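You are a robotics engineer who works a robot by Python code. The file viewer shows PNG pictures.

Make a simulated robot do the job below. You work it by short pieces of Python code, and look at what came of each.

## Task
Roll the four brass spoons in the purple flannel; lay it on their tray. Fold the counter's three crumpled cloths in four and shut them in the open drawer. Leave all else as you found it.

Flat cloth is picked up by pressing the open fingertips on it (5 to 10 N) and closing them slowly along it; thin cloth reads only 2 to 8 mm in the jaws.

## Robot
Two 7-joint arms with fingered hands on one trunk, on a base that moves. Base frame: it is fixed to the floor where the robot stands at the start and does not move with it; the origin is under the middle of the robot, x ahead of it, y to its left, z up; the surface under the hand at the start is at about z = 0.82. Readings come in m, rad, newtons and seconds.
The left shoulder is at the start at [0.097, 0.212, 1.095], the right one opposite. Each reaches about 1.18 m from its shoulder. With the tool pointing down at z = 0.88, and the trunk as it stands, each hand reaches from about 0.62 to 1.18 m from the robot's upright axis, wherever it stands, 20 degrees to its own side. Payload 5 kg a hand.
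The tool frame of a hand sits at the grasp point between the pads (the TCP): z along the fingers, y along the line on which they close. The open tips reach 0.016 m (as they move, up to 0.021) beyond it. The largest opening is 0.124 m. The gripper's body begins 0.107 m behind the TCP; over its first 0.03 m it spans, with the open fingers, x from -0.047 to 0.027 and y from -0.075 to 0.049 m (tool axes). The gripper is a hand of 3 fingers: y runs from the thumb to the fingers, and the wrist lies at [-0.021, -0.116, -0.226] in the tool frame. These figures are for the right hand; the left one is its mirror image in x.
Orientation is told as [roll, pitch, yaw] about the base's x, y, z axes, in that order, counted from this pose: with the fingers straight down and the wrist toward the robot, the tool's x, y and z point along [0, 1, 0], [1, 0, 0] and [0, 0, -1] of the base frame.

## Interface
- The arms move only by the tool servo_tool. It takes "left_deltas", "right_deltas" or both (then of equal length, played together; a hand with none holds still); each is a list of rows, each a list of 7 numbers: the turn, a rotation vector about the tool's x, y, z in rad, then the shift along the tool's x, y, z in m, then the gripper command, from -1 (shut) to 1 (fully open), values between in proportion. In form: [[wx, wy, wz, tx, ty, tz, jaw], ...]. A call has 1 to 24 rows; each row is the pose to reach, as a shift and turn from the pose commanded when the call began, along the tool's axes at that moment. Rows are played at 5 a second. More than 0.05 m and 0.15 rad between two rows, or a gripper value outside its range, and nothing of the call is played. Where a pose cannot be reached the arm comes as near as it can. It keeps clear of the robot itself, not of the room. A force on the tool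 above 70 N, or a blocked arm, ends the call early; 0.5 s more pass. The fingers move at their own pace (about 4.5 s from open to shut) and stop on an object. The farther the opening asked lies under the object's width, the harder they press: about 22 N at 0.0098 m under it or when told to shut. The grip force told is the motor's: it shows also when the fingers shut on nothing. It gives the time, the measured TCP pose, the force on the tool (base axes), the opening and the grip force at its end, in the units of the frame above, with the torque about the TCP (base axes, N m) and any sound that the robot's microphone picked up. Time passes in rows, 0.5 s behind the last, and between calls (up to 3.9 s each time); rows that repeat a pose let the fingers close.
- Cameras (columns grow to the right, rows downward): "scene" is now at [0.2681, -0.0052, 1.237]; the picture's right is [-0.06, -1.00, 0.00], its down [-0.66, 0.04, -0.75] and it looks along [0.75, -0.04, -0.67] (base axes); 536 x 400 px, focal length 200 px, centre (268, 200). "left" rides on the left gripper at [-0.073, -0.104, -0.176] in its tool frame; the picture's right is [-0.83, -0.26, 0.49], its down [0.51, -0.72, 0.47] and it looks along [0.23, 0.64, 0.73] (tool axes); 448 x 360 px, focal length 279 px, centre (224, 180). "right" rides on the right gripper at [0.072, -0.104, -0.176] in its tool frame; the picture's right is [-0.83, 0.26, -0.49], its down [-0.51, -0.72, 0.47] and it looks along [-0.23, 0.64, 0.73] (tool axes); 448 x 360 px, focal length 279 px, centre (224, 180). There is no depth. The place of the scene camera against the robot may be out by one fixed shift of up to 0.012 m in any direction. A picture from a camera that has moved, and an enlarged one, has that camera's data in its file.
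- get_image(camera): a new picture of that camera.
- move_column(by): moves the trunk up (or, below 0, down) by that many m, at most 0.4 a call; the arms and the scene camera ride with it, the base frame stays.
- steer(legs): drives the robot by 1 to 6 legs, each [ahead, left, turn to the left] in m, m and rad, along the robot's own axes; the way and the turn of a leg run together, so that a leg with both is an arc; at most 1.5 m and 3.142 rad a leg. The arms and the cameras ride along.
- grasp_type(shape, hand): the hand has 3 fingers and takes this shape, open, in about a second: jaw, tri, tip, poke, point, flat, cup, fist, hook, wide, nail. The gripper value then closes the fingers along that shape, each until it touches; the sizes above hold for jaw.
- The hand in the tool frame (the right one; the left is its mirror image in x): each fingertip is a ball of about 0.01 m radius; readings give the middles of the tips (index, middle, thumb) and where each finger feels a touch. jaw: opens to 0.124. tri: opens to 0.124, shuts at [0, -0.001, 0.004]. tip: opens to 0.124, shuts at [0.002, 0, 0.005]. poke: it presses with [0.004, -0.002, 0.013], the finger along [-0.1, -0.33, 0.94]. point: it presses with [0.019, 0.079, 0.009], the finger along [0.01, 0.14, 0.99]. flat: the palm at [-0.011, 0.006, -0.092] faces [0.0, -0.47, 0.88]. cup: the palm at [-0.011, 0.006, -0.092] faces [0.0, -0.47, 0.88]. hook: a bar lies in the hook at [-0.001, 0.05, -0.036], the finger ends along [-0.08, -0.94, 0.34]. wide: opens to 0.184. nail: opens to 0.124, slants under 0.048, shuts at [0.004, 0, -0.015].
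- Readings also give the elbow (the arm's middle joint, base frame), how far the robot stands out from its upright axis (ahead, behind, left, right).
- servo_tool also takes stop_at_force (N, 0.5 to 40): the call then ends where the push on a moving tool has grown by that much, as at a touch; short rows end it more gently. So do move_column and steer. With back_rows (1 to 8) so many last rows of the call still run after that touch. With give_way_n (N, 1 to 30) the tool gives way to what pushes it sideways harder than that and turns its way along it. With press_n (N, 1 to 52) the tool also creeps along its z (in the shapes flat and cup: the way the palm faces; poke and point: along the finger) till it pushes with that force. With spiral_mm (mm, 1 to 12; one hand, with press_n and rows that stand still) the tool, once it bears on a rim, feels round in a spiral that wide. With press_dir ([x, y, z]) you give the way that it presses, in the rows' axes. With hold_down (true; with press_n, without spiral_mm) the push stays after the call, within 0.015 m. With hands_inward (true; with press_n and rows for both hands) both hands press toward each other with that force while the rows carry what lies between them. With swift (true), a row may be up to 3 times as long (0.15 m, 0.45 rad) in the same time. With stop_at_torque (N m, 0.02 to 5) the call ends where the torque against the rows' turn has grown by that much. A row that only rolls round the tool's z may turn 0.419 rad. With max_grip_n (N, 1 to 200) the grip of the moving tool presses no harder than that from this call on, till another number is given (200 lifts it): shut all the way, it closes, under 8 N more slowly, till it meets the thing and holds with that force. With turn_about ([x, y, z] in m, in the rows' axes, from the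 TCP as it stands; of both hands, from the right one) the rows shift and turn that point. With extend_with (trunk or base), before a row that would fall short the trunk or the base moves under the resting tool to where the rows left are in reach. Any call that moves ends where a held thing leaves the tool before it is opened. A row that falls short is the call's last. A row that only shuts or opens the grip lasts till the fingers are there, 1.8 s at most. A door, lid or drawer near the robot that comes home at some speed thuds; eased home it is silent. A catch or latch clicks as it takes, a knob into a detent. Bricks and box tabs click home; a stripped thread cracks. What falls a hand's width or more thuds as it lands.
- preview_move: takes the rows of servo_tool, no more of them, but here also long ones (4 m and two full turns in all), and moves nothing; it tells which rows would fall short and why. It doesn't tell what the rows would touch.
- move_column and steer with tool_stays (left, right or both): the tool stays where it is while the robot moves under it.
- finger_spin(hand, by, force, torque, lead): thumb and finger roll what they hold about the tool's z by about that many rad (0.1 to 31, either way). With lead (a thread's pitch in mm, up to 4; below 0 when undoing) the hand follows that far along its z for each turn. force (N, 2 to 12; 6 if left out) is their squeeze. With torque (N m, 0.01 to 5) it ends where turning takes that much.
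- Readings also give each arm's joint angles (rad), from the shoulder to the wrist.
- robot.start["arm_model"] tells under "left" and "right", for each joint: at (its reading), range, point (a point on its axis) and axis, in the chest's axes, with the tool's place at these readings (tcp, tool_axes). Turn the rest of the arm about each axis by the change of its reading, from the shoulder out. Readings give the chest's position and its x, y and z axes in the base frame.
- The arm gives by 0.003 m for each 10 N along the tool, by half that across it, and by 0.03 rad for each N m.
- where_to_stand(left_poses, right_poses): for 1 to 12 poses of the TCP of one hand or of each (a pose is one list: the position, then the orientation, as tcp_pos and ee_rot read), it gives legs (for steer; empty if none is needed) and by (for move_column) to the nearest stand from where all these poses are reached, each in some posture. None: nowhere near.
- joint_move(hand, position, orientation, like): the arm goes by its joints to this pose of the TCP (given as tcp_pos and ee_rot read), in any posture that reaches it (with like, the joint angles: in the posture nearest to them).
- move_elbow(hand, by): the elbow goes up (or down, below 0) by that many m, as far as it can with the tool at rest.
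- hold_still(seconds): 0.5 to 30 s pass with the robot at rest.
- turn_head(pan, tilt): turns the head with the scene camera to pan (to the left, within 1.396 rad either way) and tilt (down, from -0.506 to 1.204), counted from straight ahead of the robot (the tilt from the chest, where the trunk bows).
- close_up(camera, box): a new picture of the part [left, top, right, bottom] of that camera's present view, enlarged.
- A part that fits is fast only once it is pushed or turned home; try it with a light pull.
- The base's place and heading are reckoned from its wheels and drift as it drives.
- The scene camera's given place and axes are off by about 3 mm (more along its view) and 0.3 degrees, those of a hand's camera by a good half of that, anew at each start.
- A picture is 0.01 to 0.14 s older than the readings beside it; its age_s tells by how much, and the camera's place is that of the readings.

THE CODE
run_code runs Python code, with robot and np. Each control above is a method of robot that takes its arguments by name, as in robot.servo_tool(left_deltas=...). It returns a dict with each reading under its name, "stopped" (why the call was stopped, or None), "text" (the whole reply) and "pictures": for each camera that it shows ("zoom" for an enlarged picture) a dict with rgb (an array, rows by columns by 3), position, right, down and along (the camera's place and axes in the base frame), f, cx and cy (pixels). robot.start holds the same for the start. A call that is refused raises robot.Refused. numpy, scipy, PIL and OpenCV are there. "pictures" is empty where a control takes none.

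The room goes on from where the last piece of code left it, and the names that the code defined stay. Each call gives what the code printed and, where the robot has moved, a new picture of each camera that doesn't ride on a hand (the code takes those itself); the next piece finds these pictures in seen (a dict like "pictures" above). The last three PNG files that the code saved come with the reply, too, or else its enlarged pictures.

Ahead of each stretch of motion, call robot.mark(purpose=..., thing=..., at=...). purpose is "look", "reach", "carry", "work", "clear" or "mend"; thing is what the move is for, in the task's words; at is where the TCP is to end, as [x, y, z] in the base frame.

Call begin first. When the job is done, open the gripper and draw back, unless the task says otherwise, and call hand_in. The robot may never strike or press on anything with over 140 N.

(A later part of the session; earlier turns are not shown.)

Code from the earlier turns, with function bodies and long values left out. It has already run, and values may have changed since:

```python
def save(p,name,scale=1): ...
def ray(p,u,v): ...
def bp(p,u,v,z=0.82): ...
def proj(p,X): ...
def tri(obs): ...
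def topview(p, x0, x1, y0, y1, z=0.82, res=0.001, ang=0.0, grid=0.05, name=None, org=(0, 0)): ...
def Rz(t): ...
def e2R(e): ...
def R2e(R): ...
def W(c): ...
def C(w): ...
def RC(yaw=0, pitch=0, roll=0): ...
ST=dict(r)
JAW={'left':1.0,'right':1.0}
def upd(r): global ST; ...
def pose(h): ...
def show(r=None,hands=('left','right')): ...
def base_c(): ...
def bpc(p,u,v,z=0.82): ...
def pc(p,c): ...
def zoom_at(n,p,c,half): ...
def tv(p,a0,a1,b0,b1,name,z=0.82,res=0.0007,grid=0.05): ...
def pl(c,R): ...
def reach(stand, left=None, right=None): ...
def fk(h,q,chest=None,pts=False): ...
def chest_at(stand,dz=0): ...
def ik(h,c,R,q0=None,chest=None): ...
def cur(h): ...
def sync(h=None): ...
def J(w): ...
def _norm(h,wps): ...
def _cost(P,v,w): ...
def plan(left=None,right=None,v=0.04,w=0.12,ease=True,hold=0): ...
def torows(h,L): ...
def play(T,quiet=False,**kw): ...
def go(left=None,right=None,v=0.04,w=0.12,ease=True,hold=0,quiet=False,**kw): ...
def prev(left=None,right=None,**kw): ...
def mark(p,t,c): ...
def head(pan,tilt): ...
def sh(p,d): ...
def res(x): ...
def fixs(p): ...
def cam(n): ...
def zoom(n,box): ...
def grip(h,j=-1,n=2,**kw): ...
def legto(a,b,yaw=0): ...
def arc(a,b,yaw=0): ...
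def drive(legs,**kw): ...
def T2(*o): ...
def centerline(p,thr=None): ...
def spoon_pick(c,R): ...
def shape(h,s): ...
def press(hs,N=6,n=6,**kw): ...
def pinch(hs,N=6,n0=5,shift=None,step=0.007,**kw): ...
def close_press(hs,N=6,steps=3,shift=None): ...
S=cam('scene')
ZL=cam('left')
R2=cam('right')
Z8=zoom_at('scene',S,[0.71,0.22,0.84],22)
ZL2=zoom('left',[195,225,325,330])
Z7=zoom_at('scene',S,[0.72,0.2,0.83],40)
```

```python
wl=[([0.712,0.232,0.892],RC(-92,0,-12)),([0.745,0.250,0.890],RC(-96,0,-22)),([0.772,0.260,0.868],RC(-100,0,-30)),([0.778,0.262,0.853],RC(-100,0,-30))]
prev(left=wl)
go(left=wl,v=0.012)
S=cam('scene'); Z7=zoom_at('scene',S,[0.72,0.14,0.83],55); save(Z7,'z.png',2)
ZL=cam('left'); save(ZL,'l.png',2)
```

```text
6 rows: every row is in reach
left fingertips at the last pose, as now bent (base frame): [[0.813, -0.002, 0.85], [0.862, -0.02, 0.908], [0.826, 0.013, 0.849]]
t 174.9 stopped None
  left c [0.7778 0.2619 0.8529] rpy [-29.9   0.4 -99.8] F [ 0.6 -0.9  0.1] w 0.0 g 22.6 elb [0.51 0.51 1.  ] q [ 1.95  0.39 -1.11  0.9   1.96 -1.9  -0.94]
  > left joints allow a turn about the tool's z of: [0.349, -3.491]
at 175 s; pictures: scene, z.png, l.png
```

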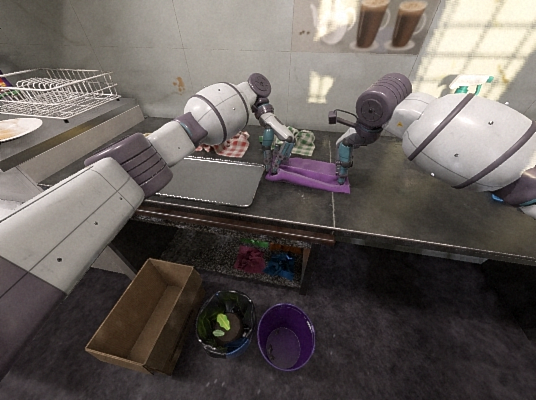

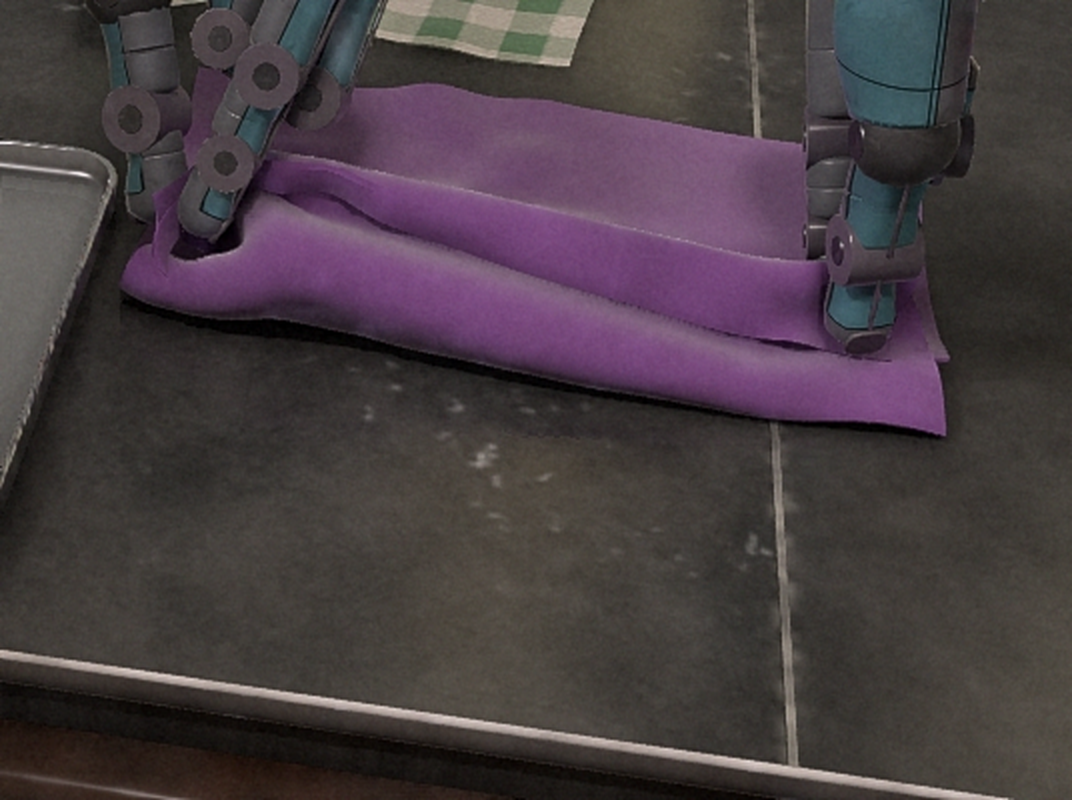

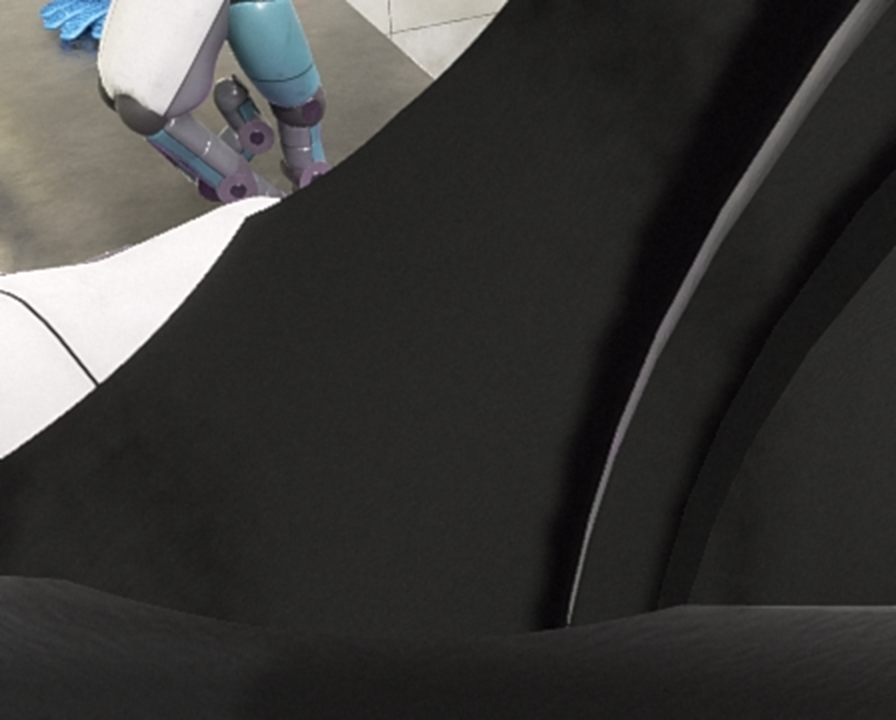

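```python
mark('clear','purple flannel',[0.85,0.262,0.90])
T={h:[(cur(h)[0],cur(h)[1],J(0.025))] for h in('left','right')}
play(T,quiet=True)
wl=[([0.795,0.262,0.862],RC(-95,0,-24)),([0.825,0.262,0.885],RC(-65,0,-10)),([0.86,0.27,0.905],RC(-15,0,0),J(0.05))]
wr=[([0.815,0.042,0.843],RC(5,5)),([0.845,0.042,0.865],RC(5,0)),([0.865,0.035,0.90],RC(8,0),J(0.05))]
prev(left=wl,right=wr)
go(left=wl,right=wr,v=0.015,w=0.13)
S=cam('scene'); Z7=zoom_at('scene',S,[0.8,0.14,0.83],55); save(Z7,'z.png',2)
ZL=cam('left'); save(ZL,'l.png',2); R2=cam('right'); save(R2,'r.png',2)
```

```text
15 rows: every row is in reach
left fingertips at the last pose, as now bent (base frame): [[0.923, -0.036, 0.9], [0.905, -0.006, 0.962], [0.882, -0.007, 0.901]]
right fingertips at the last pose, as now bent (base frame): [[0.854, -0.246, 0.895], [0.824, -0.256, 0.957], [0.808, -0.239, 0.896]]
t 179.9 stopped None
  left c [0.8607 0.2694 0.9055] rpy [ -0.1   0.  -14.9] F [ 0.2  0.1 -0.1] w 0.0473 g 0.1 elb [0.46 0.63 1.03] q [ 2.01  0.68 -1.21  1.61  1.06 -1.28  0.64]
  right c [0.8645 0.0351 0.8999] rpy [ 0.  -0.4  7.7] F [ 0.  -0.1 -0.2] w 0.05 g 0.0 elb [ 0.47 -0.32  1.01] q [ 1.97  0.63 -1.17  1.62 -2.21  1.37 -2.37]
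  > left joints allow a turn about the tool's z of: [2.269, -2.793]
  > right joints allow a turn about the tool's z of: [2.793, -0.524]
at 180 s; pictures: scene, z.png, l.png, r.png
```

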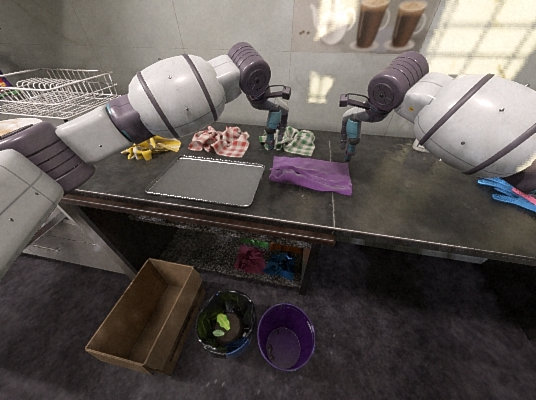

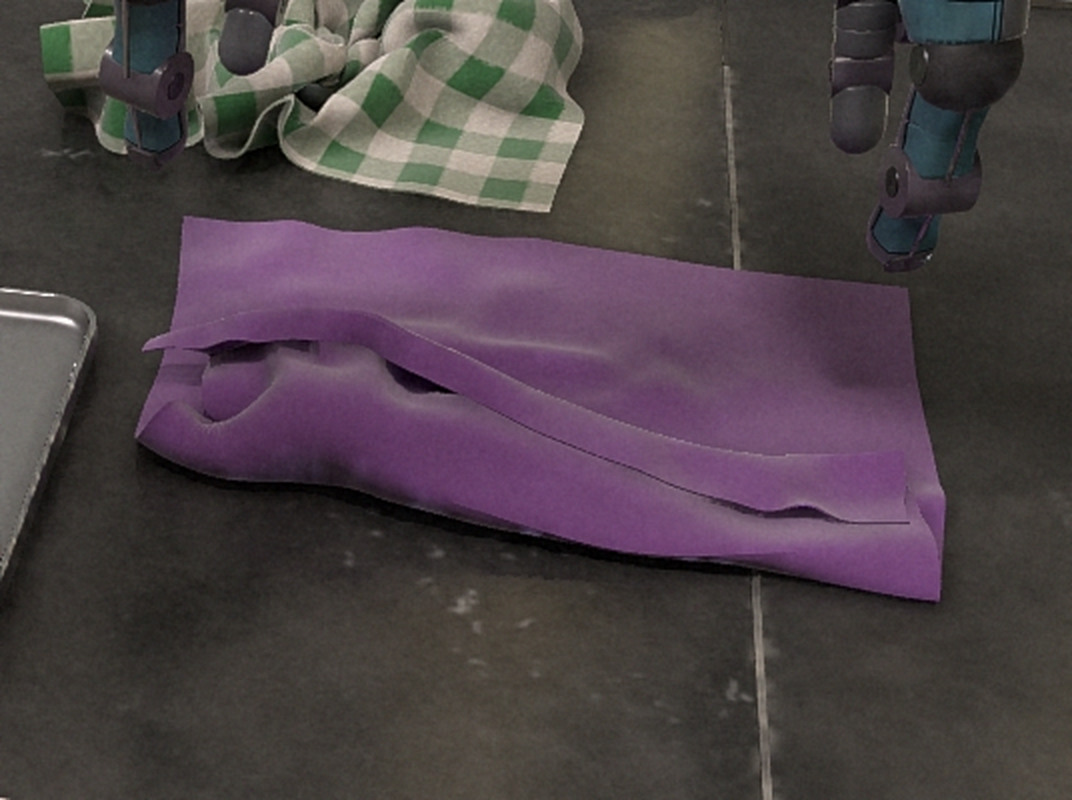

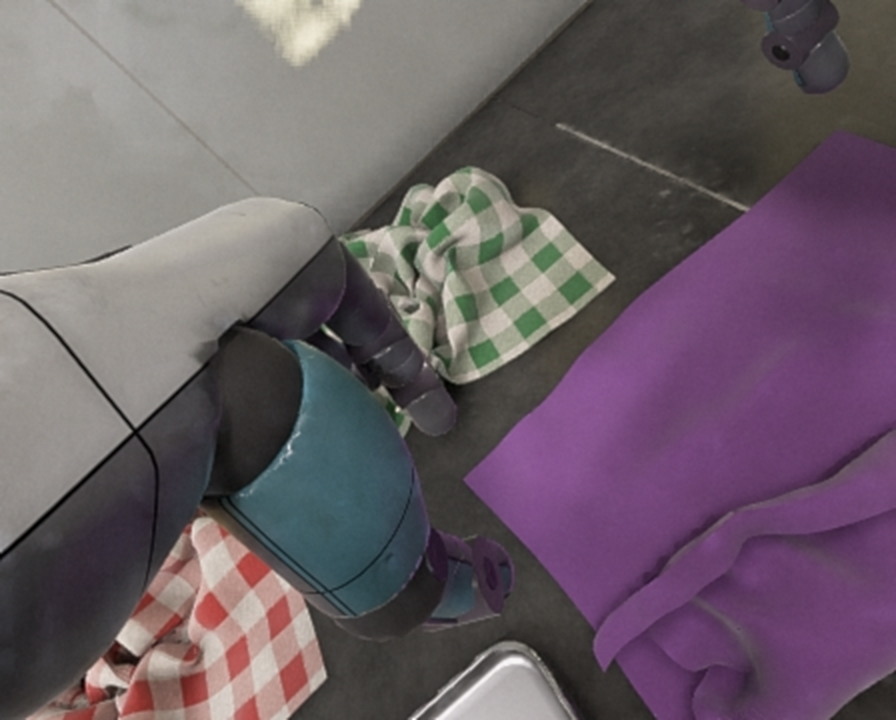

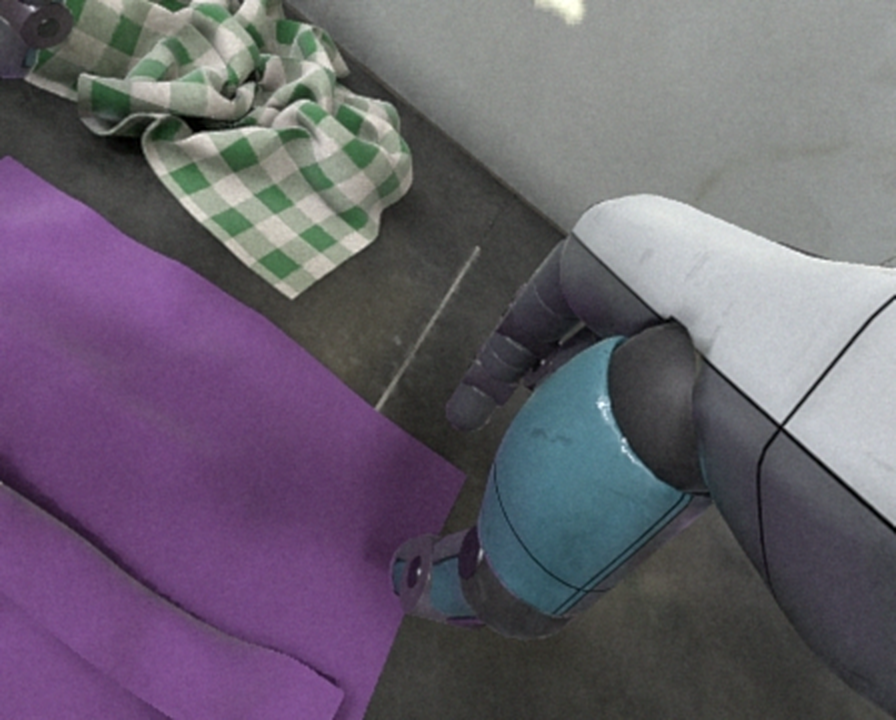

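```python
tv(Z7,0.68,0.98,-0.03,0.33,'t.png',res=0.0004,grid=0.02)
print('L',[bpc(ZL,u/2,v/2,0.820) for u,v in [(464,481),(520,420),(560,380),(530,550),(590,622)]])
print('R',[bpc(R2,u/2,v/2,0.821) for u,v in [(465,473),(378,412),(440,525),(365,715)]])
print('hem',T2((Z7,142,350),(ZL,607,668)),T2((Z7,903,451),(R2,344,690)))
for yw in (30,38,45):
    prev(right=[([0.90,0.035,0.835],RC(yw))]); print(np.round(ik('right',[0.90,0.035,0.835],RC(yw))[0],2))
```

```text
L [array([0.9088, 0.2824, 0.82  ]), array([0.9139, 0.2369, 0.82  ]), array([0.9158, 0.2056, 0.82  ]), array([0.8545, 0.2747, 0.82  ]), array([0.8126, 0.2716, 0.82  ])]
R [array([0.9246, 0.0017, 0.821 ]), array([0.9234, 0.0618, 0.821 ]), array([0.8892, 0.0027, 0.821 ]), array([ 0.7987, -0.0012,  0.821 ])]
hem (array([0.7911, 0.2754, 0.8392]), [array([2.8, 0.6]), array([-1.9,  1.7])]) (array([0.8011, 0.014 , 0.8272]), [array([ 0.8, -0.1]), array([-0.5, -0.3])])
5 rows: every row is in reach
right fingertips at the last pose, as now bent (base frame): [[0.898, -0.248, 0.83], [0.863, -0.268, 0.892], [0.829, -0.262, 0.831]]
[ 1.89  0.6  -1.14  1.42 -2.01  1.15 -2.9 ]
6 rows: every row is in reach
right fingertips at the last pose, as now bent (base frame): [[0.897, -0.243, 0.83], [0.865, -0.269, 0.892], [0.83, -0.267, 0.831]]
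[ 2.3   0.63 -1.8   1.41 -1.58  0.77 -2.97]
7 rows: right hand would fall short: row 6, 7 (row 6: joint 7 at its end (1 is at the shoulder); short by 0.01 m and 0.087 rad; another posture of the arm reaches the last pose; with extend_with the robot looks for a place from which the rows are in reach)
right fingertips at the last pose, as now bent (base frame): [[0.895, -0.239, 0.83], [0.866, -0.268, 0.892], [0.832, -0.271, 0.831]]
[ 2.36  0.63 -1.9   1.46 -1.57  0.69 -2.97]
at 180 s; pictures: scene, t.png
```

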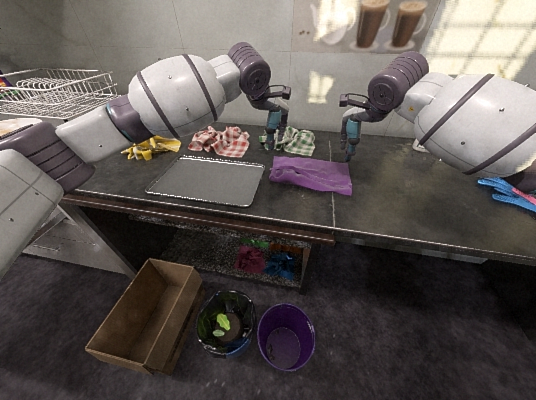

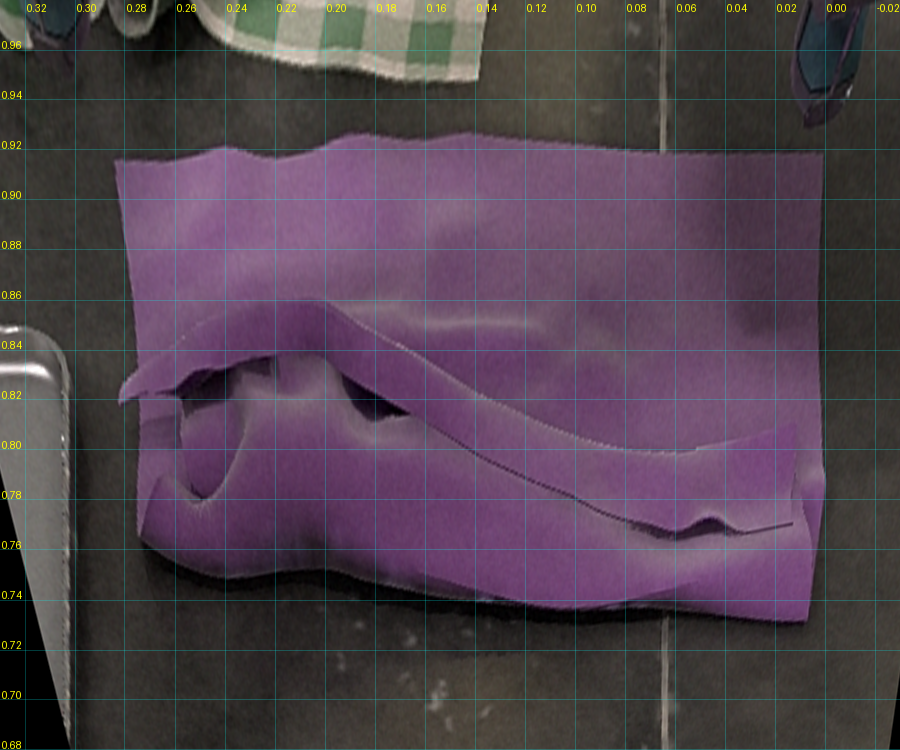

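```python
tgt=[0.86,0.0,0.95]; RR90=RC(80)
q1,e=ik('right',tgt,RR90,q0=[1.9,0.6,-1.1,1.3,1.6,-1.4,-0.5]); print(np.round(q1,2),e,C(fk('right',q1,pts=True)[2][3]))
q0,e=ik('right',[0.82,-0.03,0.96],RC(15)); print(np.round(q0,2),e)
for s in np.linspace(0,1,9):
    p,R,P=fk('right',q0+(q1-q0)*s,pts=True); print(round(s,2),C(p),C(P[5]),C(P[3]))
for c,yw in [([0.915,0.05,0.833],85),([0.73,0.04,0.85],85)]:
    q2,e=ik('right',c,RC(yw),q0=q1); print(np.round(q2,2),round(e,4),C(fk('right',q2,pts=True)[2][3]))
for c,yw in [([0.905,0.25,0.833],-85),([0.73,0.25,0.85],-85)]:
    q2,e=ik('left',c,RC(yw)); print(np.round(q2,2),round(e,4),C(fk('left',q2,pts=True)[2][3]))
```

```text
[ 2.    0.56 -1.    1.2   1.71 -1.49 -0.8 ] 8.866057208537423e-06 [ 0.4839 -0.2994  1.0299]
[ 2.    0.78 -1.09  1.73 -2.03  1.39 -2.54] 5.170929933781367e-06
0.0 [ 0.82 -0.03  0.96] [ 0.7137 -0.0805  1.1854] [ 0.4262 -0.3829  1.0362]
0.12 [0.8012 0.1022 1.0282] [ 0.7344 -0.0848  1.1872] [ 0.4343 -0.3731  1.0352]
0.25 [0.8103 0.1577 1.1638] [ 0.7546 -0.0893  1.1883] [ 0.4422 -0.3632  1.0343]
0.38 [0.8753 0.1175 1.2873] [ 0.7741 -0.0939  1.1885] [ 0.4499 -0.353   1.0334]
0.5 [0.9761 0.0185 1.3196] [ 0.7929 -0.0986  1.1878] [ 0.4572 -0.3427  1.0325]
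0.62 [ 1.0576 -0.0703  1.2389] [ 0.811  -0.1035  1.1862] [ 0.4643 -0.3321  1.0318]
0.75 [ 1.0669 -0.0957  1.0962] [ 0.8284 -0.1083  1.1836] [ 0.4711 -0.3214  1.0311]
0.88 [ 0.99   -0.0561  0.979 ] [ 0.845  -0.1131  1.18  ] [ 0.4777 -0.3105  1.0304]
1.0 [0.86 0.   0.95] [ 0.8609 -0.1177  1.1754] [ 0.4839 -0.2994  1.0299]
[ 1.95  0.38 -1.05  0.91  1.68 -1.42 -1.05] 0.0 [ 0.5139 -0.2172  0.9961]
[ 1.8   0.73 -1.03  1.66  1.68 -1.34 -0.66] 0.0 [ 0.423  -0.3635  0.9608]
[ 1.89  0.4  -0.94  0.96  1.6  -1.47 -1.03] 0.0001 [0.506  0.5129 0.976 ]
[ 1.77  0.72 -0.99  1.66  1.67 -1.36 -0.66] 0.0 [0.4213 0.6485 0.9536]
at 180 s; pictures: none, as the robot has not moved
```

```python
mark('reach','purple flannel',[0.905,0.25,0.85])
RL85=RC(-88); RR85=RC(88)
go(left=[([0.885,0.27,0.90],RC(-70),J(0.044)),([0.90,0.255,0.87],RL85,J(0.044))],right=[([0.835,-0.01,0.945],RC(12),J(0.044)),([0.82,-0.03,0.96],RC(15),J(0.044))],v=0.03,w=0.13)
try:
    r=upd(robot.joint_move(hand='right',position=[float(x) for x in W(tgt)],orientation=[float(x) for x in R2e(RR90)],like=[float(x) for x in q1])); sync('right'); show(r)
except robot.Refused as ex: print('refused',ex)
```

```text
t 182.6 stopped None
  left c [0.899  0.2548 0.8691] rpy [  0.    0.  -88.7] F [0.1 0.1 0. ] w 0.0442 g 0.0 elb [0.51 0.53 1.02] q [ 1.99  0.43 -1.08  0.96  1.75 -1.47 -1.08]
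  right c [ 0.8209 -0.0303  0.9606] rpy [ 0.  0. 15.] F [ 0.1  0.  -0.2] w 0.0444 g 0.1 elb [ 0.43 -0.38  1.04] q [ 2.    0.78 -1.1   1.72 -2.03  1.39 -2.54]
  > left joints allow a turn about the tool's z of: [0.698, -3.84]
  > right joints allow a turn about the tool's z of: [5.76, -0.349]
t 189.8 stopped None
  left c [0.8993 0.2546 0.8691] rpy [  0.    0.1 -88.5] F [ 0.3 -0.1  0.2] w 0.0442 g 0.1 elb [0.51 0.53 1.02] q [ 1.99  0.43 -1.08  0.96  1.75 -1.47 -1.07]
  right c [0.8597 0.0002 0.9503] rpy [ 0.2  0.  80. ] F [ 0.  -0.1 -0.4] w 0.0445 g 0.0 elb [ 0.49 -0.29  1.02] q [ 1.98  0.55 -0.95  1.2   1.68 -1.52 -0.79]
at 190 s; pictures: scene
```

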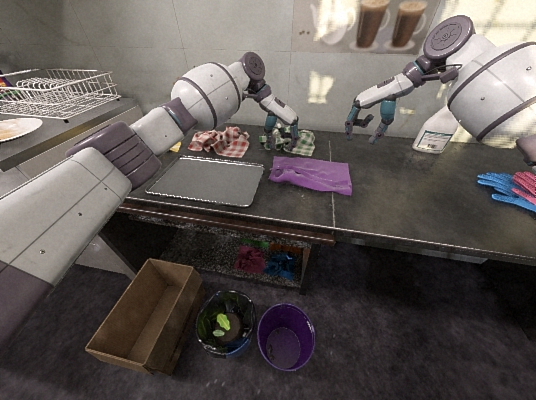

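```python
RL85=RC(-86); RR85=RC(88)
wl=[([0.901,0.251,0.86],RL85,J(0.034)),([0.902,0.249,0.843],RL85,J(0.034))]
wr=[([0.905,0.03,0.88],RR85,J(0.034)),([0.914,0.035,0.843],RR85,J(0.034))]
prev(left=wl,right=wr)
go(left=wl,right=wr,v=0.025,hold=1)
print(ST['left_fingertips'],ST['right_fingertips'])
S=cam('scene'); Z7=zoom_at('scene',S,[0.86,0.14,0.83],50); save(Z7,'z.png',2)
ZL=cam('left'); save(ZL,'l.png',2); R2=cam('right'); save(R2,'r.png',2)
```

```text
5 rows: every row is in reach
left fingertips at the last pose, as now bent (base frame): [[0.926, -0.084, 0.838], [0.949, -0.051, 0.9], [0.943, -0.021, 0.839]]
right fingertips at the last pose, as now bent (base frame): [[0.888, -0.23, 0.838], [0.888, -0.268, 0.9], [0.866, -0.291, 0.839]]
t 191.8 stopped None
  left c [0.9019 0.2488 0.8436] rpy [ -0.    0.2 -85.6] F [0.5 0.1 0.1] w 0.0337 g 0.1 elb [0.51 0.53 1.01] q [ 1.97  0.44 -1.11  0.97  1.74 -1.41 -1.03]
  right c [0.9142 0.035  0.843 ] rpy [-0.2  0.  87.9] F [ 0.3 -0.4 -0.1] w 0.0371 g 0.0 elb [ 0.51 -0.21  0.99] q [ 1.94  0.37 -0.97  0.88  1.64 -1.5  -1.11]
  > left joints allow a turn about the tool's z of: [0.698, -3.665]
  > right joints allow a turn about the tool's z of: [3.665, -0.524]
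[[-0.0007, 0.0264, 0.0056], [0.0133, -0.0038, -0.0567], [-0.0007, -0.0278, 0.0029]] [[0.0011, 0.0262, 0.0046], [-0.0126, -0.0044, -0.0566], [-0.0003, -0.0276, 0.003]]
at 192 s; pictures: scene, z.png, l.png, r.png
```

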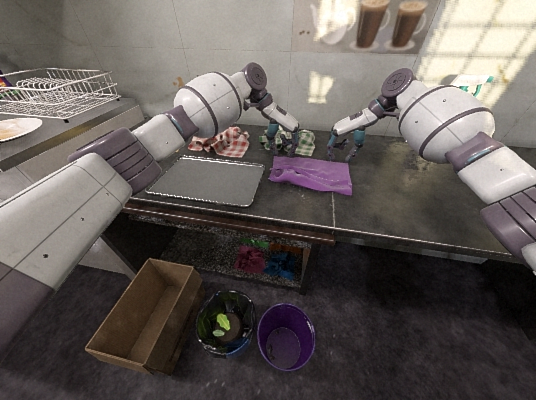

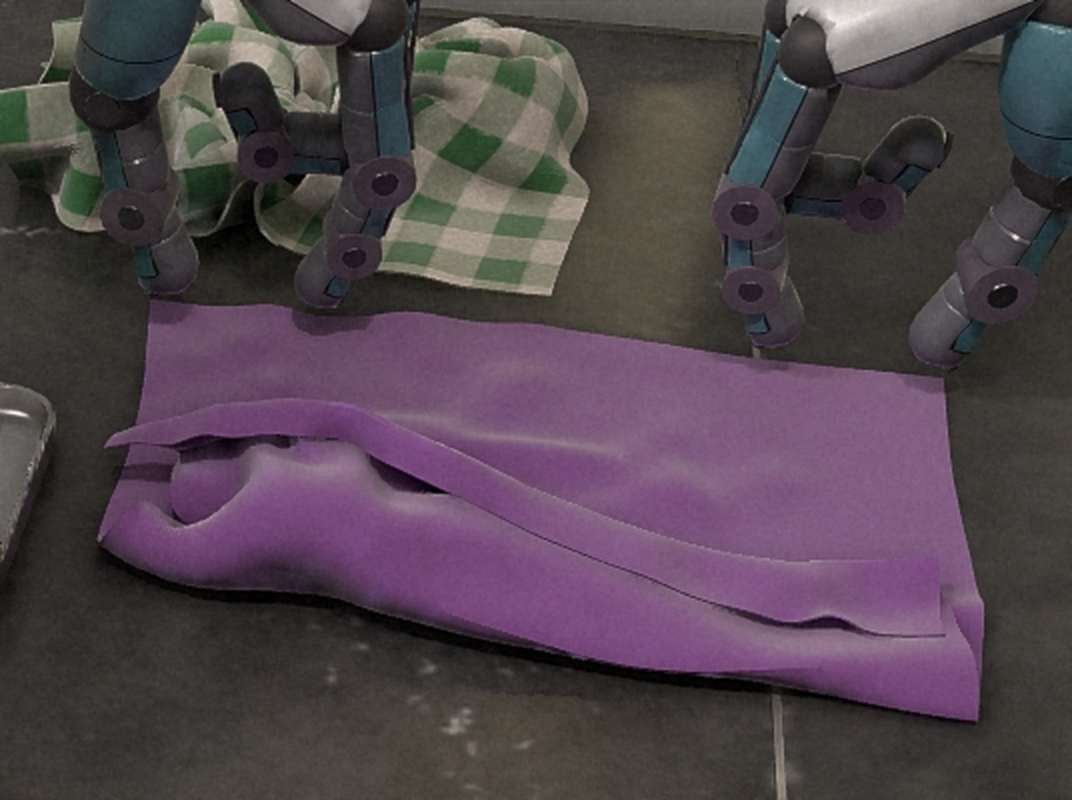

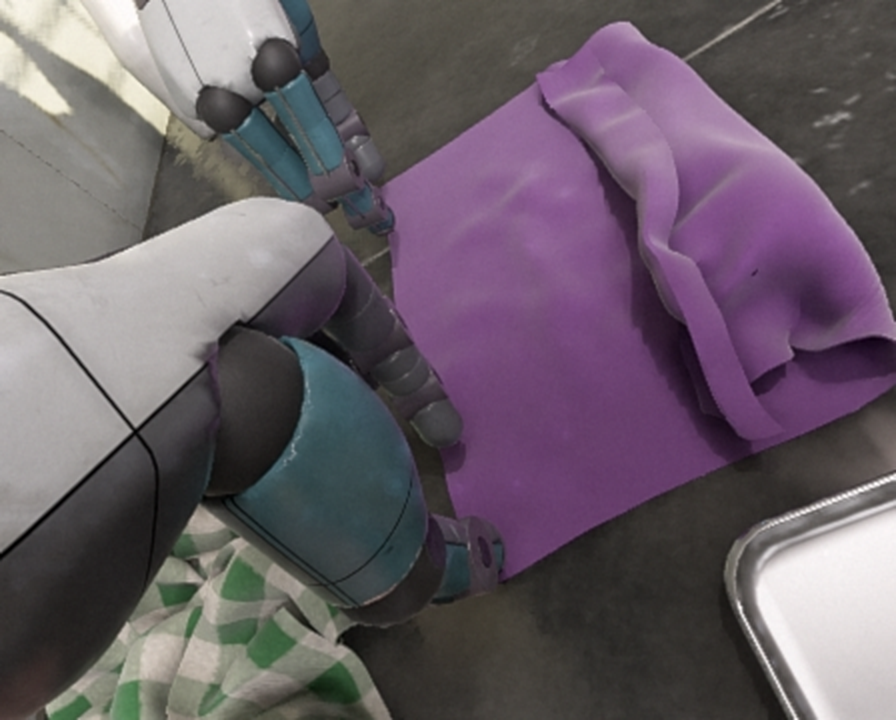

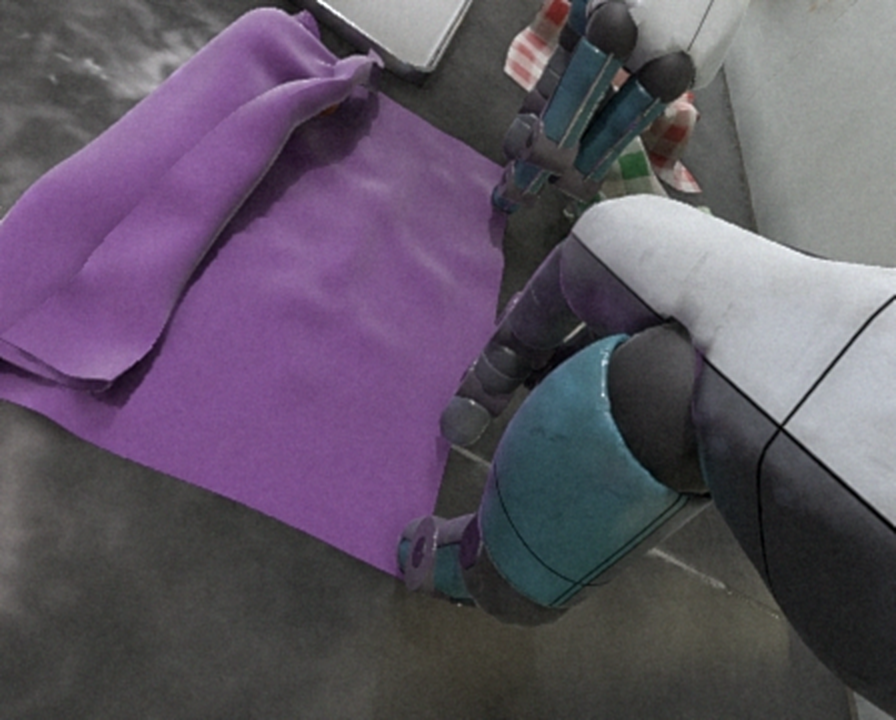

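```python
print('L',[bpc(ZL,u/2,v/2,0.819) for u,v in [(441,455),(455,512),(500,583),(400,315),(560,550)]])
print('R',[bpc(R2,u/2,v/2,0.820) for u,v in [(448,447),(434,510),(398,577),(496,320),(300,530)]])
def tipsc(h): 
    p,R=pose(h); return np.array([C(p+R@np.array(t)) for t in ST[h+'_fingertips']])
print(tipsc('left'),tipsc('right'))
print([bpc(Z7,u/2,v/2,0.821) for u,v in[(150,299),(320,312),(780,362),(943,379)]])
for h in('left','right'): print([proj(Z7,W(t))*2 for t in tipsc(h)])
```

```text
L [array([0.9135, 0.2234, 0.819 ]), array([0.9129, 0.2511, 0.819 ]), array([0.9013, 0.2844, 0.819 ]), array([0.9194, 0.1312, 0.819 ]), array([0.8753, 0.2812, 0.819 ])]
R [array([0.9203, 0.0606, 0.82  ]), array([0.9218, 0.0306, 0.82  ]), array([0.9148, 0.0001, 0.82  ]), array([0.9277, 0.1467, 0.82  ]), array([0.8741, 0.0013, 0.82  ])]
[[0.9032 0.2225 0.8379]
 [0.9149 0.2534 0.9003]
 [0.8991 0.2765 0.8408]] [[0.9141 0.0612 0.8384]
 [0.9265 0.0302 0.8996]
 [0.9135 0.0074 0.84  ]]
[array([0.9146, 0.2844, 0.821 ]), array([0.9179, 0.2216, 0.821 ]), array([0.9165, 0.0571, 0.821 ]), array([0.9166, 0.0013, 0.821 ])]
[array([316.2414, 291.3453]), array([243.87  , 104.0025]), array([165.3321, 274.5646])]
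[array([779.2289, 321.4724]), array([914.8011, 150.7054]), array([940.4091, 334.6049])]
at 192 s; pictures: none, as the robot has not moved
```

```python
go(left=[([0.902,0.249,0.835],RL85)],right=[([0.910,0.035,0.836],RR85)],v=0.008,quiet=True)
press(('left','right'),N=5,n=3)
def close_press(hs,N=6,steps=4,shift=None,tail=2):
    T={}
    for h in hs:
        c,R=cur(h); s=np.array((shift or {}).get(h,[0,0,0]),float); j0=JAW[h]
        T[h]=[(c+s*(i+1)/steps,R,j0+(-1-j0)*(i+1)/steps) for i in range(steps)]+[(c+s,R,-1)]*tail
    r=play(T,press_n=N)
    if (r['stopped'] and 'left the tool' in r['stopped']) or min(ST[h+'_finger_force'] for h in hs)<8:
        r=play({h:[(cur(h)[0],cur(h)[1],-1)]*3 for h in hs},press_n=N)
    return r
close_press(('left','right'),N=6,steps=5,shift={'left':[0,-0.014,0],'right':[0,0.014,0]})
Z7=zoom_at('scene',S,[0.86,0.14,0.83],50); save(Z7,'z0.png',2)
mark('work','purple flannel',[0.735,0.235,0.85])
cl,cr=cur('left')[0],cur('right')[0]
go(left=[(cl+[-0.006,0,0.025],)],right=[(cr+[-0.006,0,0.025],)],v=0.01)
Z7=zoom_at('scene',S,[0.86,0.14,0.83],50); save(Z7,'z.png',2)
```

```text
t 193.8 stopped None
  left c [0.9018 0.2493 0.8319] rpy [  0.1  -0.3 -86.1] F [ 0.5 -0.6  3.8] w 0.0342 g 0.1 elb [0.51 0.53 1.  ] q [ 1.95  0.43 -1.1   0.96  1.74 -1.4  -1.06]
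  right c [0.9102 0.0363 0.8332] rpy [-0.3 -0.1 88. ] F [0.2 2.7 4.5] w 0.034 g 4.9 elb [ 0.51 -0.22  0.99] q [ 1.93  0.38 -1.    0.9   1.66 -1.48 -1.11]
  > left_touch: [[-0.0045, 0.0297, 0.0167], -, [-0.0052, -0.0325, 0.0161]]
  > right_touch: [[0.0029, 0.0261, 0.0166], -, -]
  > left joints allow a turn about the tool's z of: [0.698, -3.665]
  > right joints allow a turn about the tool's z of: [3.665, -0.524]
t 195.9 stopped None
  left c [0.9018 0.2361 0.8291] rpy [  0.1  -0.2 -86.1] F [-1.   2.   6.6] w 0.0105 g 22.1 elb [0.51 0.52 1.  ] q [ 1.95  0.42 -1.1   0.96  1.73 -1.4  -1.05]
  right c [0.9095 0.0484 0.832 ] rpy [-0.3  0.  87.9] F [-0.4 -0.3  3.5] w 0.0211 g 5.7 elb [ 0.51 -0.21  0.99] q [ 1.93  0.37 -1.    0.9   1.65 -1.47 -1.1 ]
  > right_touch: [-, -, [0.0049, -0.0157, 0.0141]]
  > left joints allow a turn about the tool's z of: [0.698, -3.665]
  > right joints allow a turn about the tool's z of: [3.665, -0.524]
t 197.1 stopped None
  left c [0.9017 0.2354 0.83  ] rpy [  0.1  -0.3 -86.1] F [-1.1  0.7  6.2] w 0.006 g 22.2 elb [0.51 0.52 1.  ] q [ 1.95  0.42 -1.1   0.96  1.73 -1.4  -1.05]
  right c [0.9094 0.049  0.8333] rpy [-0.4  0.  87.9] F [0.8 0.1 7.4] w 0.0111 g 5.2 elb [ 0.51 -0.21  0.99] q [ 1.93  0.37 -1.    0.9   1.65 -1.47 -1.1 ]
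  > right_touch: [[0.0048, 0.0129, 0.0146], -, [0.0049, -0.0132, 0.0155]]
  > left joints allow a turn about the tool's z of: [0.698, -3.665]
  > right joints allow a turn about the tool's z of: [3.665, -0.524]
t 198.2 stopped stopped in row 4 (left hand): the held thing left the tool; the commanded pose is now the measured one
  left c [0.8975 0.2361 0.8483] rpy [ -0.   -0.3 -86.1] F [0.4 0.  0. ] w 0.0 g 3.7 elb [0.51 0.52 1.  ] q [ 1.96  0.43 -1.09  1.    1.73 -1.41 -1.02]
  right c [0.9053 0.0488 0.8501] rpy [-0.2  0.1 87.9] F [ 0.   0.2 -0.2] w 0.006 g 10.1 elb [ 0.51 -0.22  0.99] q [ 1.94  0.38 -0.98  0.93  1.64 -1.49 -1.07]
  > left joints allow a turn about the tool's z of: [0.698, -3.665]
  > right joints allow a turn about the tool's z of: [3.665, -0.524]
  > stopped in row 4 (left hand): the held thing left the tool; the commanded pose is now the measured one
at 198 s; pictures: scene, z0.png, z.png
```

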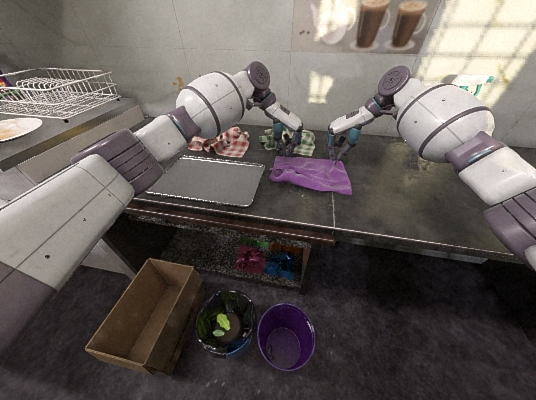

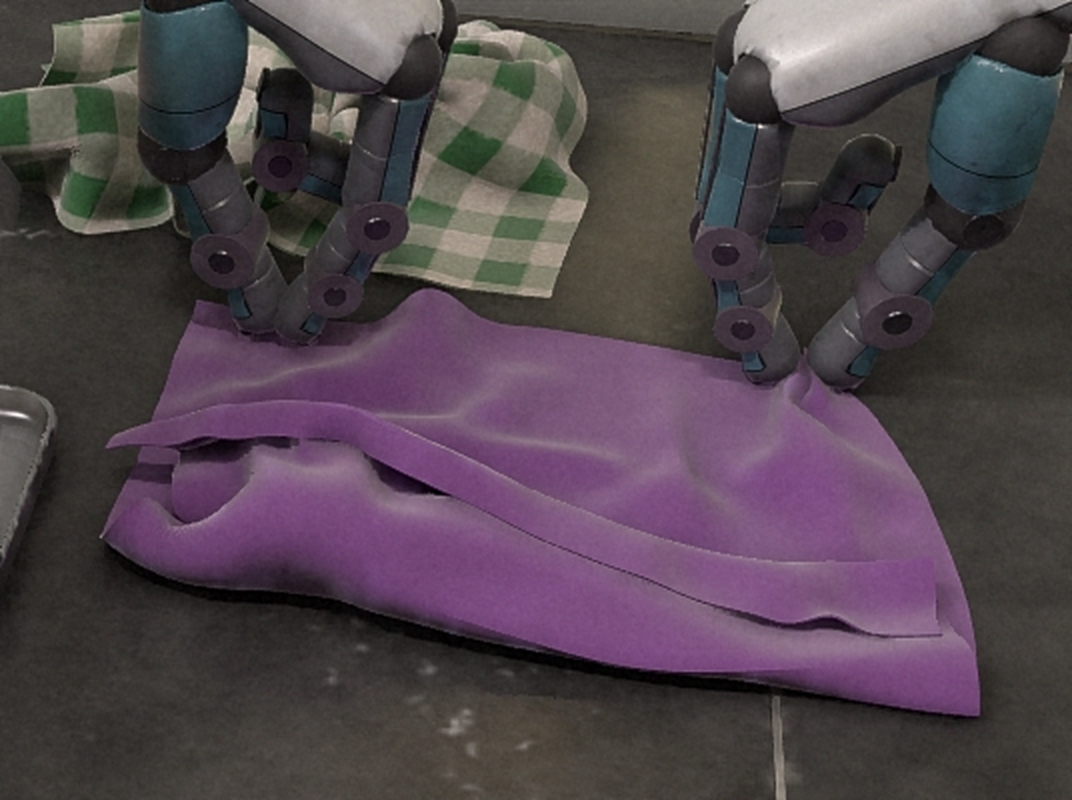

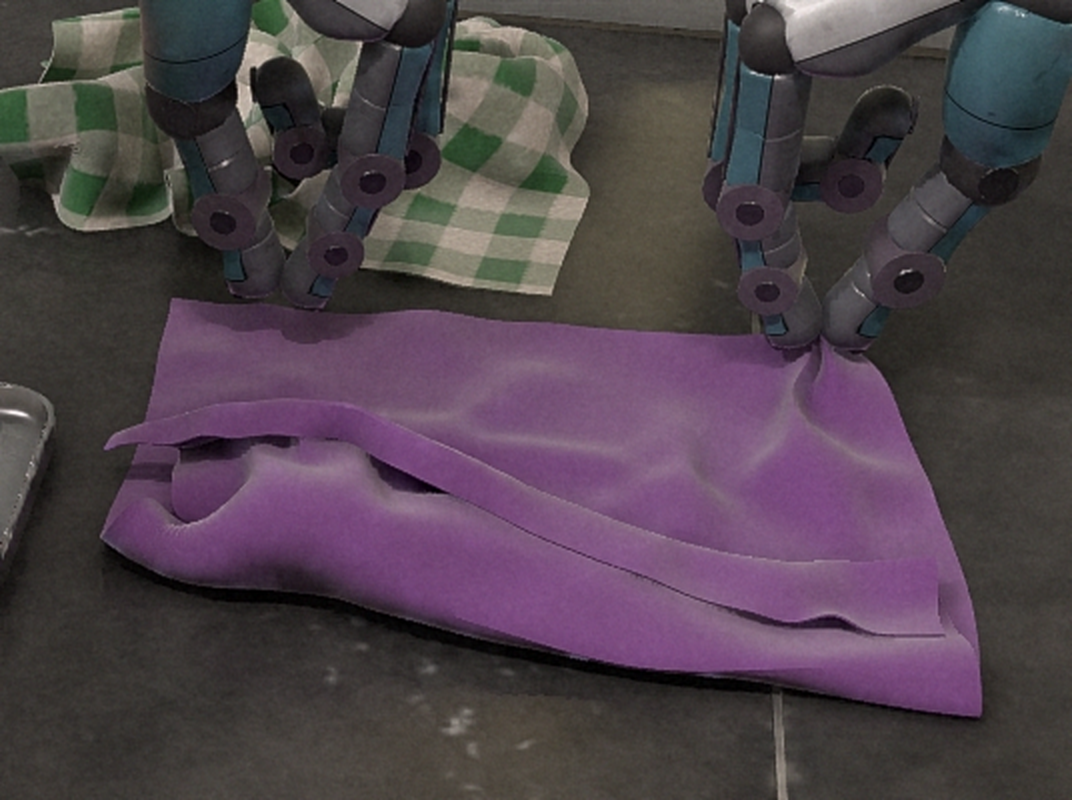

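```python
def slow_pinch(hs,N=8,shift=None,n0=3,nslow=5,dw=0.0036):
    T={}
    w0=max((JAW[h]+1)/2*0.124 for h in hs)
    ws=[w0]*n0
    w=w0
    for i in range(nslow): w-=dw; ws+=[w,w]
    while w>0.012: w-=0.006; ws.append(w)
    ws+=[0,0]
    for h in hs:
        c,R=cur(h); s=np.array((shift or {}).get(h,[0,0,0]),float)
        T[h]=[(c+s*(1-x/w0),R,J(x)) for x in ws]
    n=len(ws); i0=0
    for k in range(4):
        r=play({h:T[h][i0:i0+24] for h in hs},press_n=N,quiet=True)
        if r['stopped']:
            print('  >',r['stopped'][:90])
            if 'left the tool' not in r['stopped']: break
            i0+=int(r['stopped'].split('row ')[1].split()[0])
        else: i0+=24
        if i0>=n: break
        for h in hs: T[h]=[(np.r_[c[:2],cur(h)[0][2]],R,j) for c,R,j in T[h]]
    if min(ST[h+'_finger_force'] for h in hs)<8:
        r=play({h:[(cur(h)[0],cur(h)[1],-1)]*3 for h in hs},press_n=N,quiet=True)
    show(r,hs); return r
print(bpc(Z7,171/2,298/2,0.821),bpc(Z7,320/2,310/2,0.821),bpc(Z7,430/2,310/2,0.821))
mark('mend','purple flannel',[0.902,0.237,0.832])
go(left=[([0.900,0.237,0.847],RL85,J(0.046))],v=0.01,hold=5,quiet=True)
print(tipsc('left'))
go(left=[([0.901,0.237,0.834],RL85)],v=0.007,quiet=True)
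slow_pinch(('left',),N=8,shift={'left':[0,-0.014,0]})
Z7=zoom_at('scene',S,[0.86,0.14,0.83],50); save(Z7,'z.png',2); ZL=cam('left'); save(ZL,'l.png',2)
```

```text
[0.9165 0.277  0.821 ] [0.919  0.2219 0.821 ] [0.927  0.1822 0.821 ]
[[0.8952 0.2257 0.8422]
 [0.9115 0.242  0.9068]
 [0.8981 0.2462 0.844 ]]
  > stopped in row 8 (left hand): the held thing left the tool; the commanded pose is now the 
  > stopped in row 5 (left hand): the held thing left the tool; the commanded pose is now the 
t 205.4 stopped None
  left c [0.9012 0.223  0.8303] rpy [ -0.1   0.  -86. ] F [-0.   1.4  7.2] w 0.0099 g 22.2 elb [0.51 0.51 0.99] q [ 1.94  0.4  -1.08  0.96  1.7  -1.4  -1.03]
  > left_touch: [-, -, [-0.0058, -0.0132, 0.0147]]
  > left joints allow a turn about the tool's z of: [0.698, -3.665]
at 206 s; pictures: scene, z.png, l.png
```

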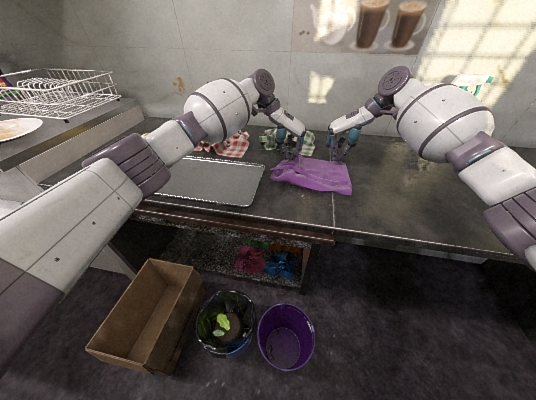

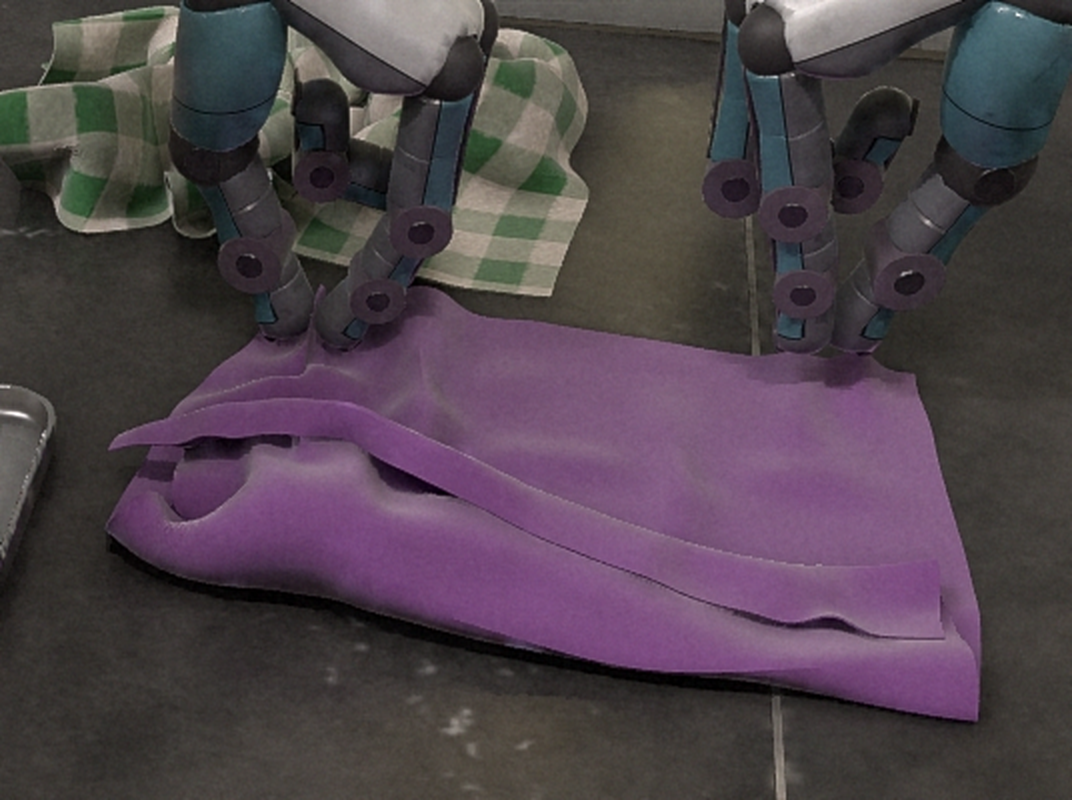

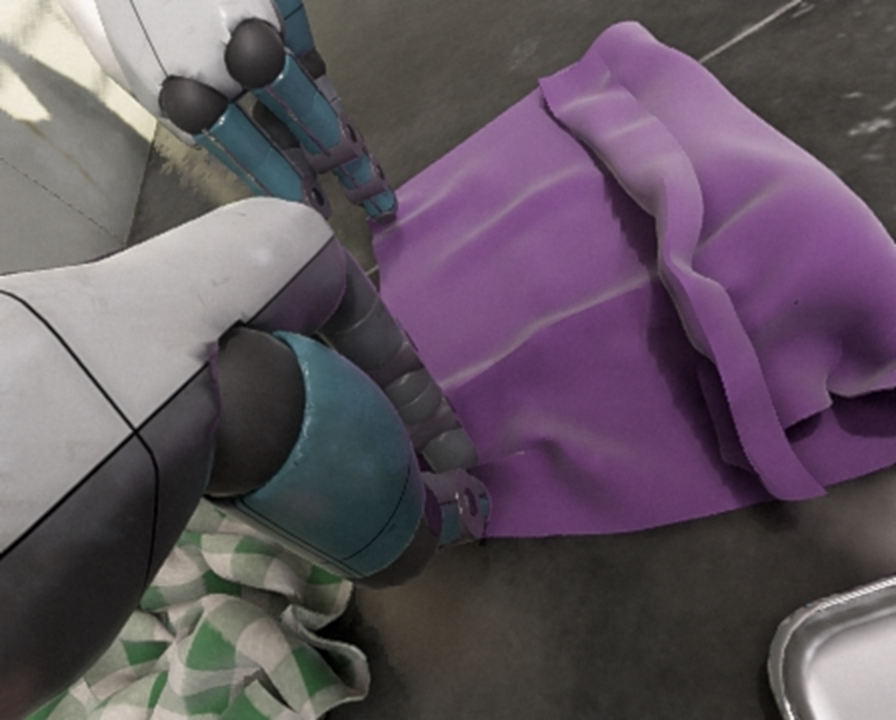

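```python
print(bpc(Z7,916/2,373/2,0.821),bpc(Z7,760/2,356/2,0.821))
R2=cam('right'); save(R2,'r.png',2)
mark('mend','purple flannel',[0.909,0.05,0.833])
grip('right',J(0.048),2)
go(right=[([0.909,0.049,0.835],RR85)],v=0.007,quiet=True)
print(tipsc('right'))
slow_pinch(('right',),N=8,shift={'right':[0,0.008,0]})
Z7=zoom_at('scene',S,[0.86,0.14,0.83],50); save(Z7,'z.png',2)
print(ST['left_width'],ST['left_fingertips'],ST['right_fingertips'])
```

```text
[0.9195 0.0099 0.821 ] [0.92   0.0638 0.821 ]
t 209.0 stopped None
  right c [0.9054 0.0489 0.85  ] rpy [-0.2 -0.  87.9] F [ 0.  -0.1 -0.1] w 0.0503 g 0.0 elb [ 0.51 -0.22  0.99] q [ 1.94  0.38 -0.98  0.93  1.64 -1.49 -1.07]
  > left_touch: [[-0.011, 0.0094, 0.0146], -, [-0.0062, -0.0144, 0.015]]
  > right joints allow a turn about the tool's z of: [3.665, -0.524]
[[0.9105 0.0835 0.8303]
 [0.9211 0.0445 0.8924]
 [0.908  0.014  0.8322]]
t 214.4 stopped None
  right c [0.9088 0.0563 0.8325] rpy [ 0.1 -0.1 87.9] F [-0.7 -3.7  9.6] w 0.0111 g 22.0 elb [ 0.52 -0.21  0.99] q [ 1.92  0.35 -0.98  0.89  1.63 -1.48 -1.09]
  > left_touch: [[-0.011, 0.0094, 0.0151], -, [-0.006, -0.0137, 0.0147]]
  > right_touch: [[0.008, 0.0103, 0.0145], -, -]
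  > right joints allow a turn about the tool's z of: [3.665, -0.524]
0.0071 [[-0.0054, 0.0085, 0.0041], [0.0135, -0.003, -0.0711], [-0.0023, -0.0093, 0.0022]] [[0.0042, 0.0093, 0.0033], [-0.0131, -0.0033, -0.071], [0.0008, -0.0096, 0.001]]
at 214 s; pictures: scene, r.png, z.png
```

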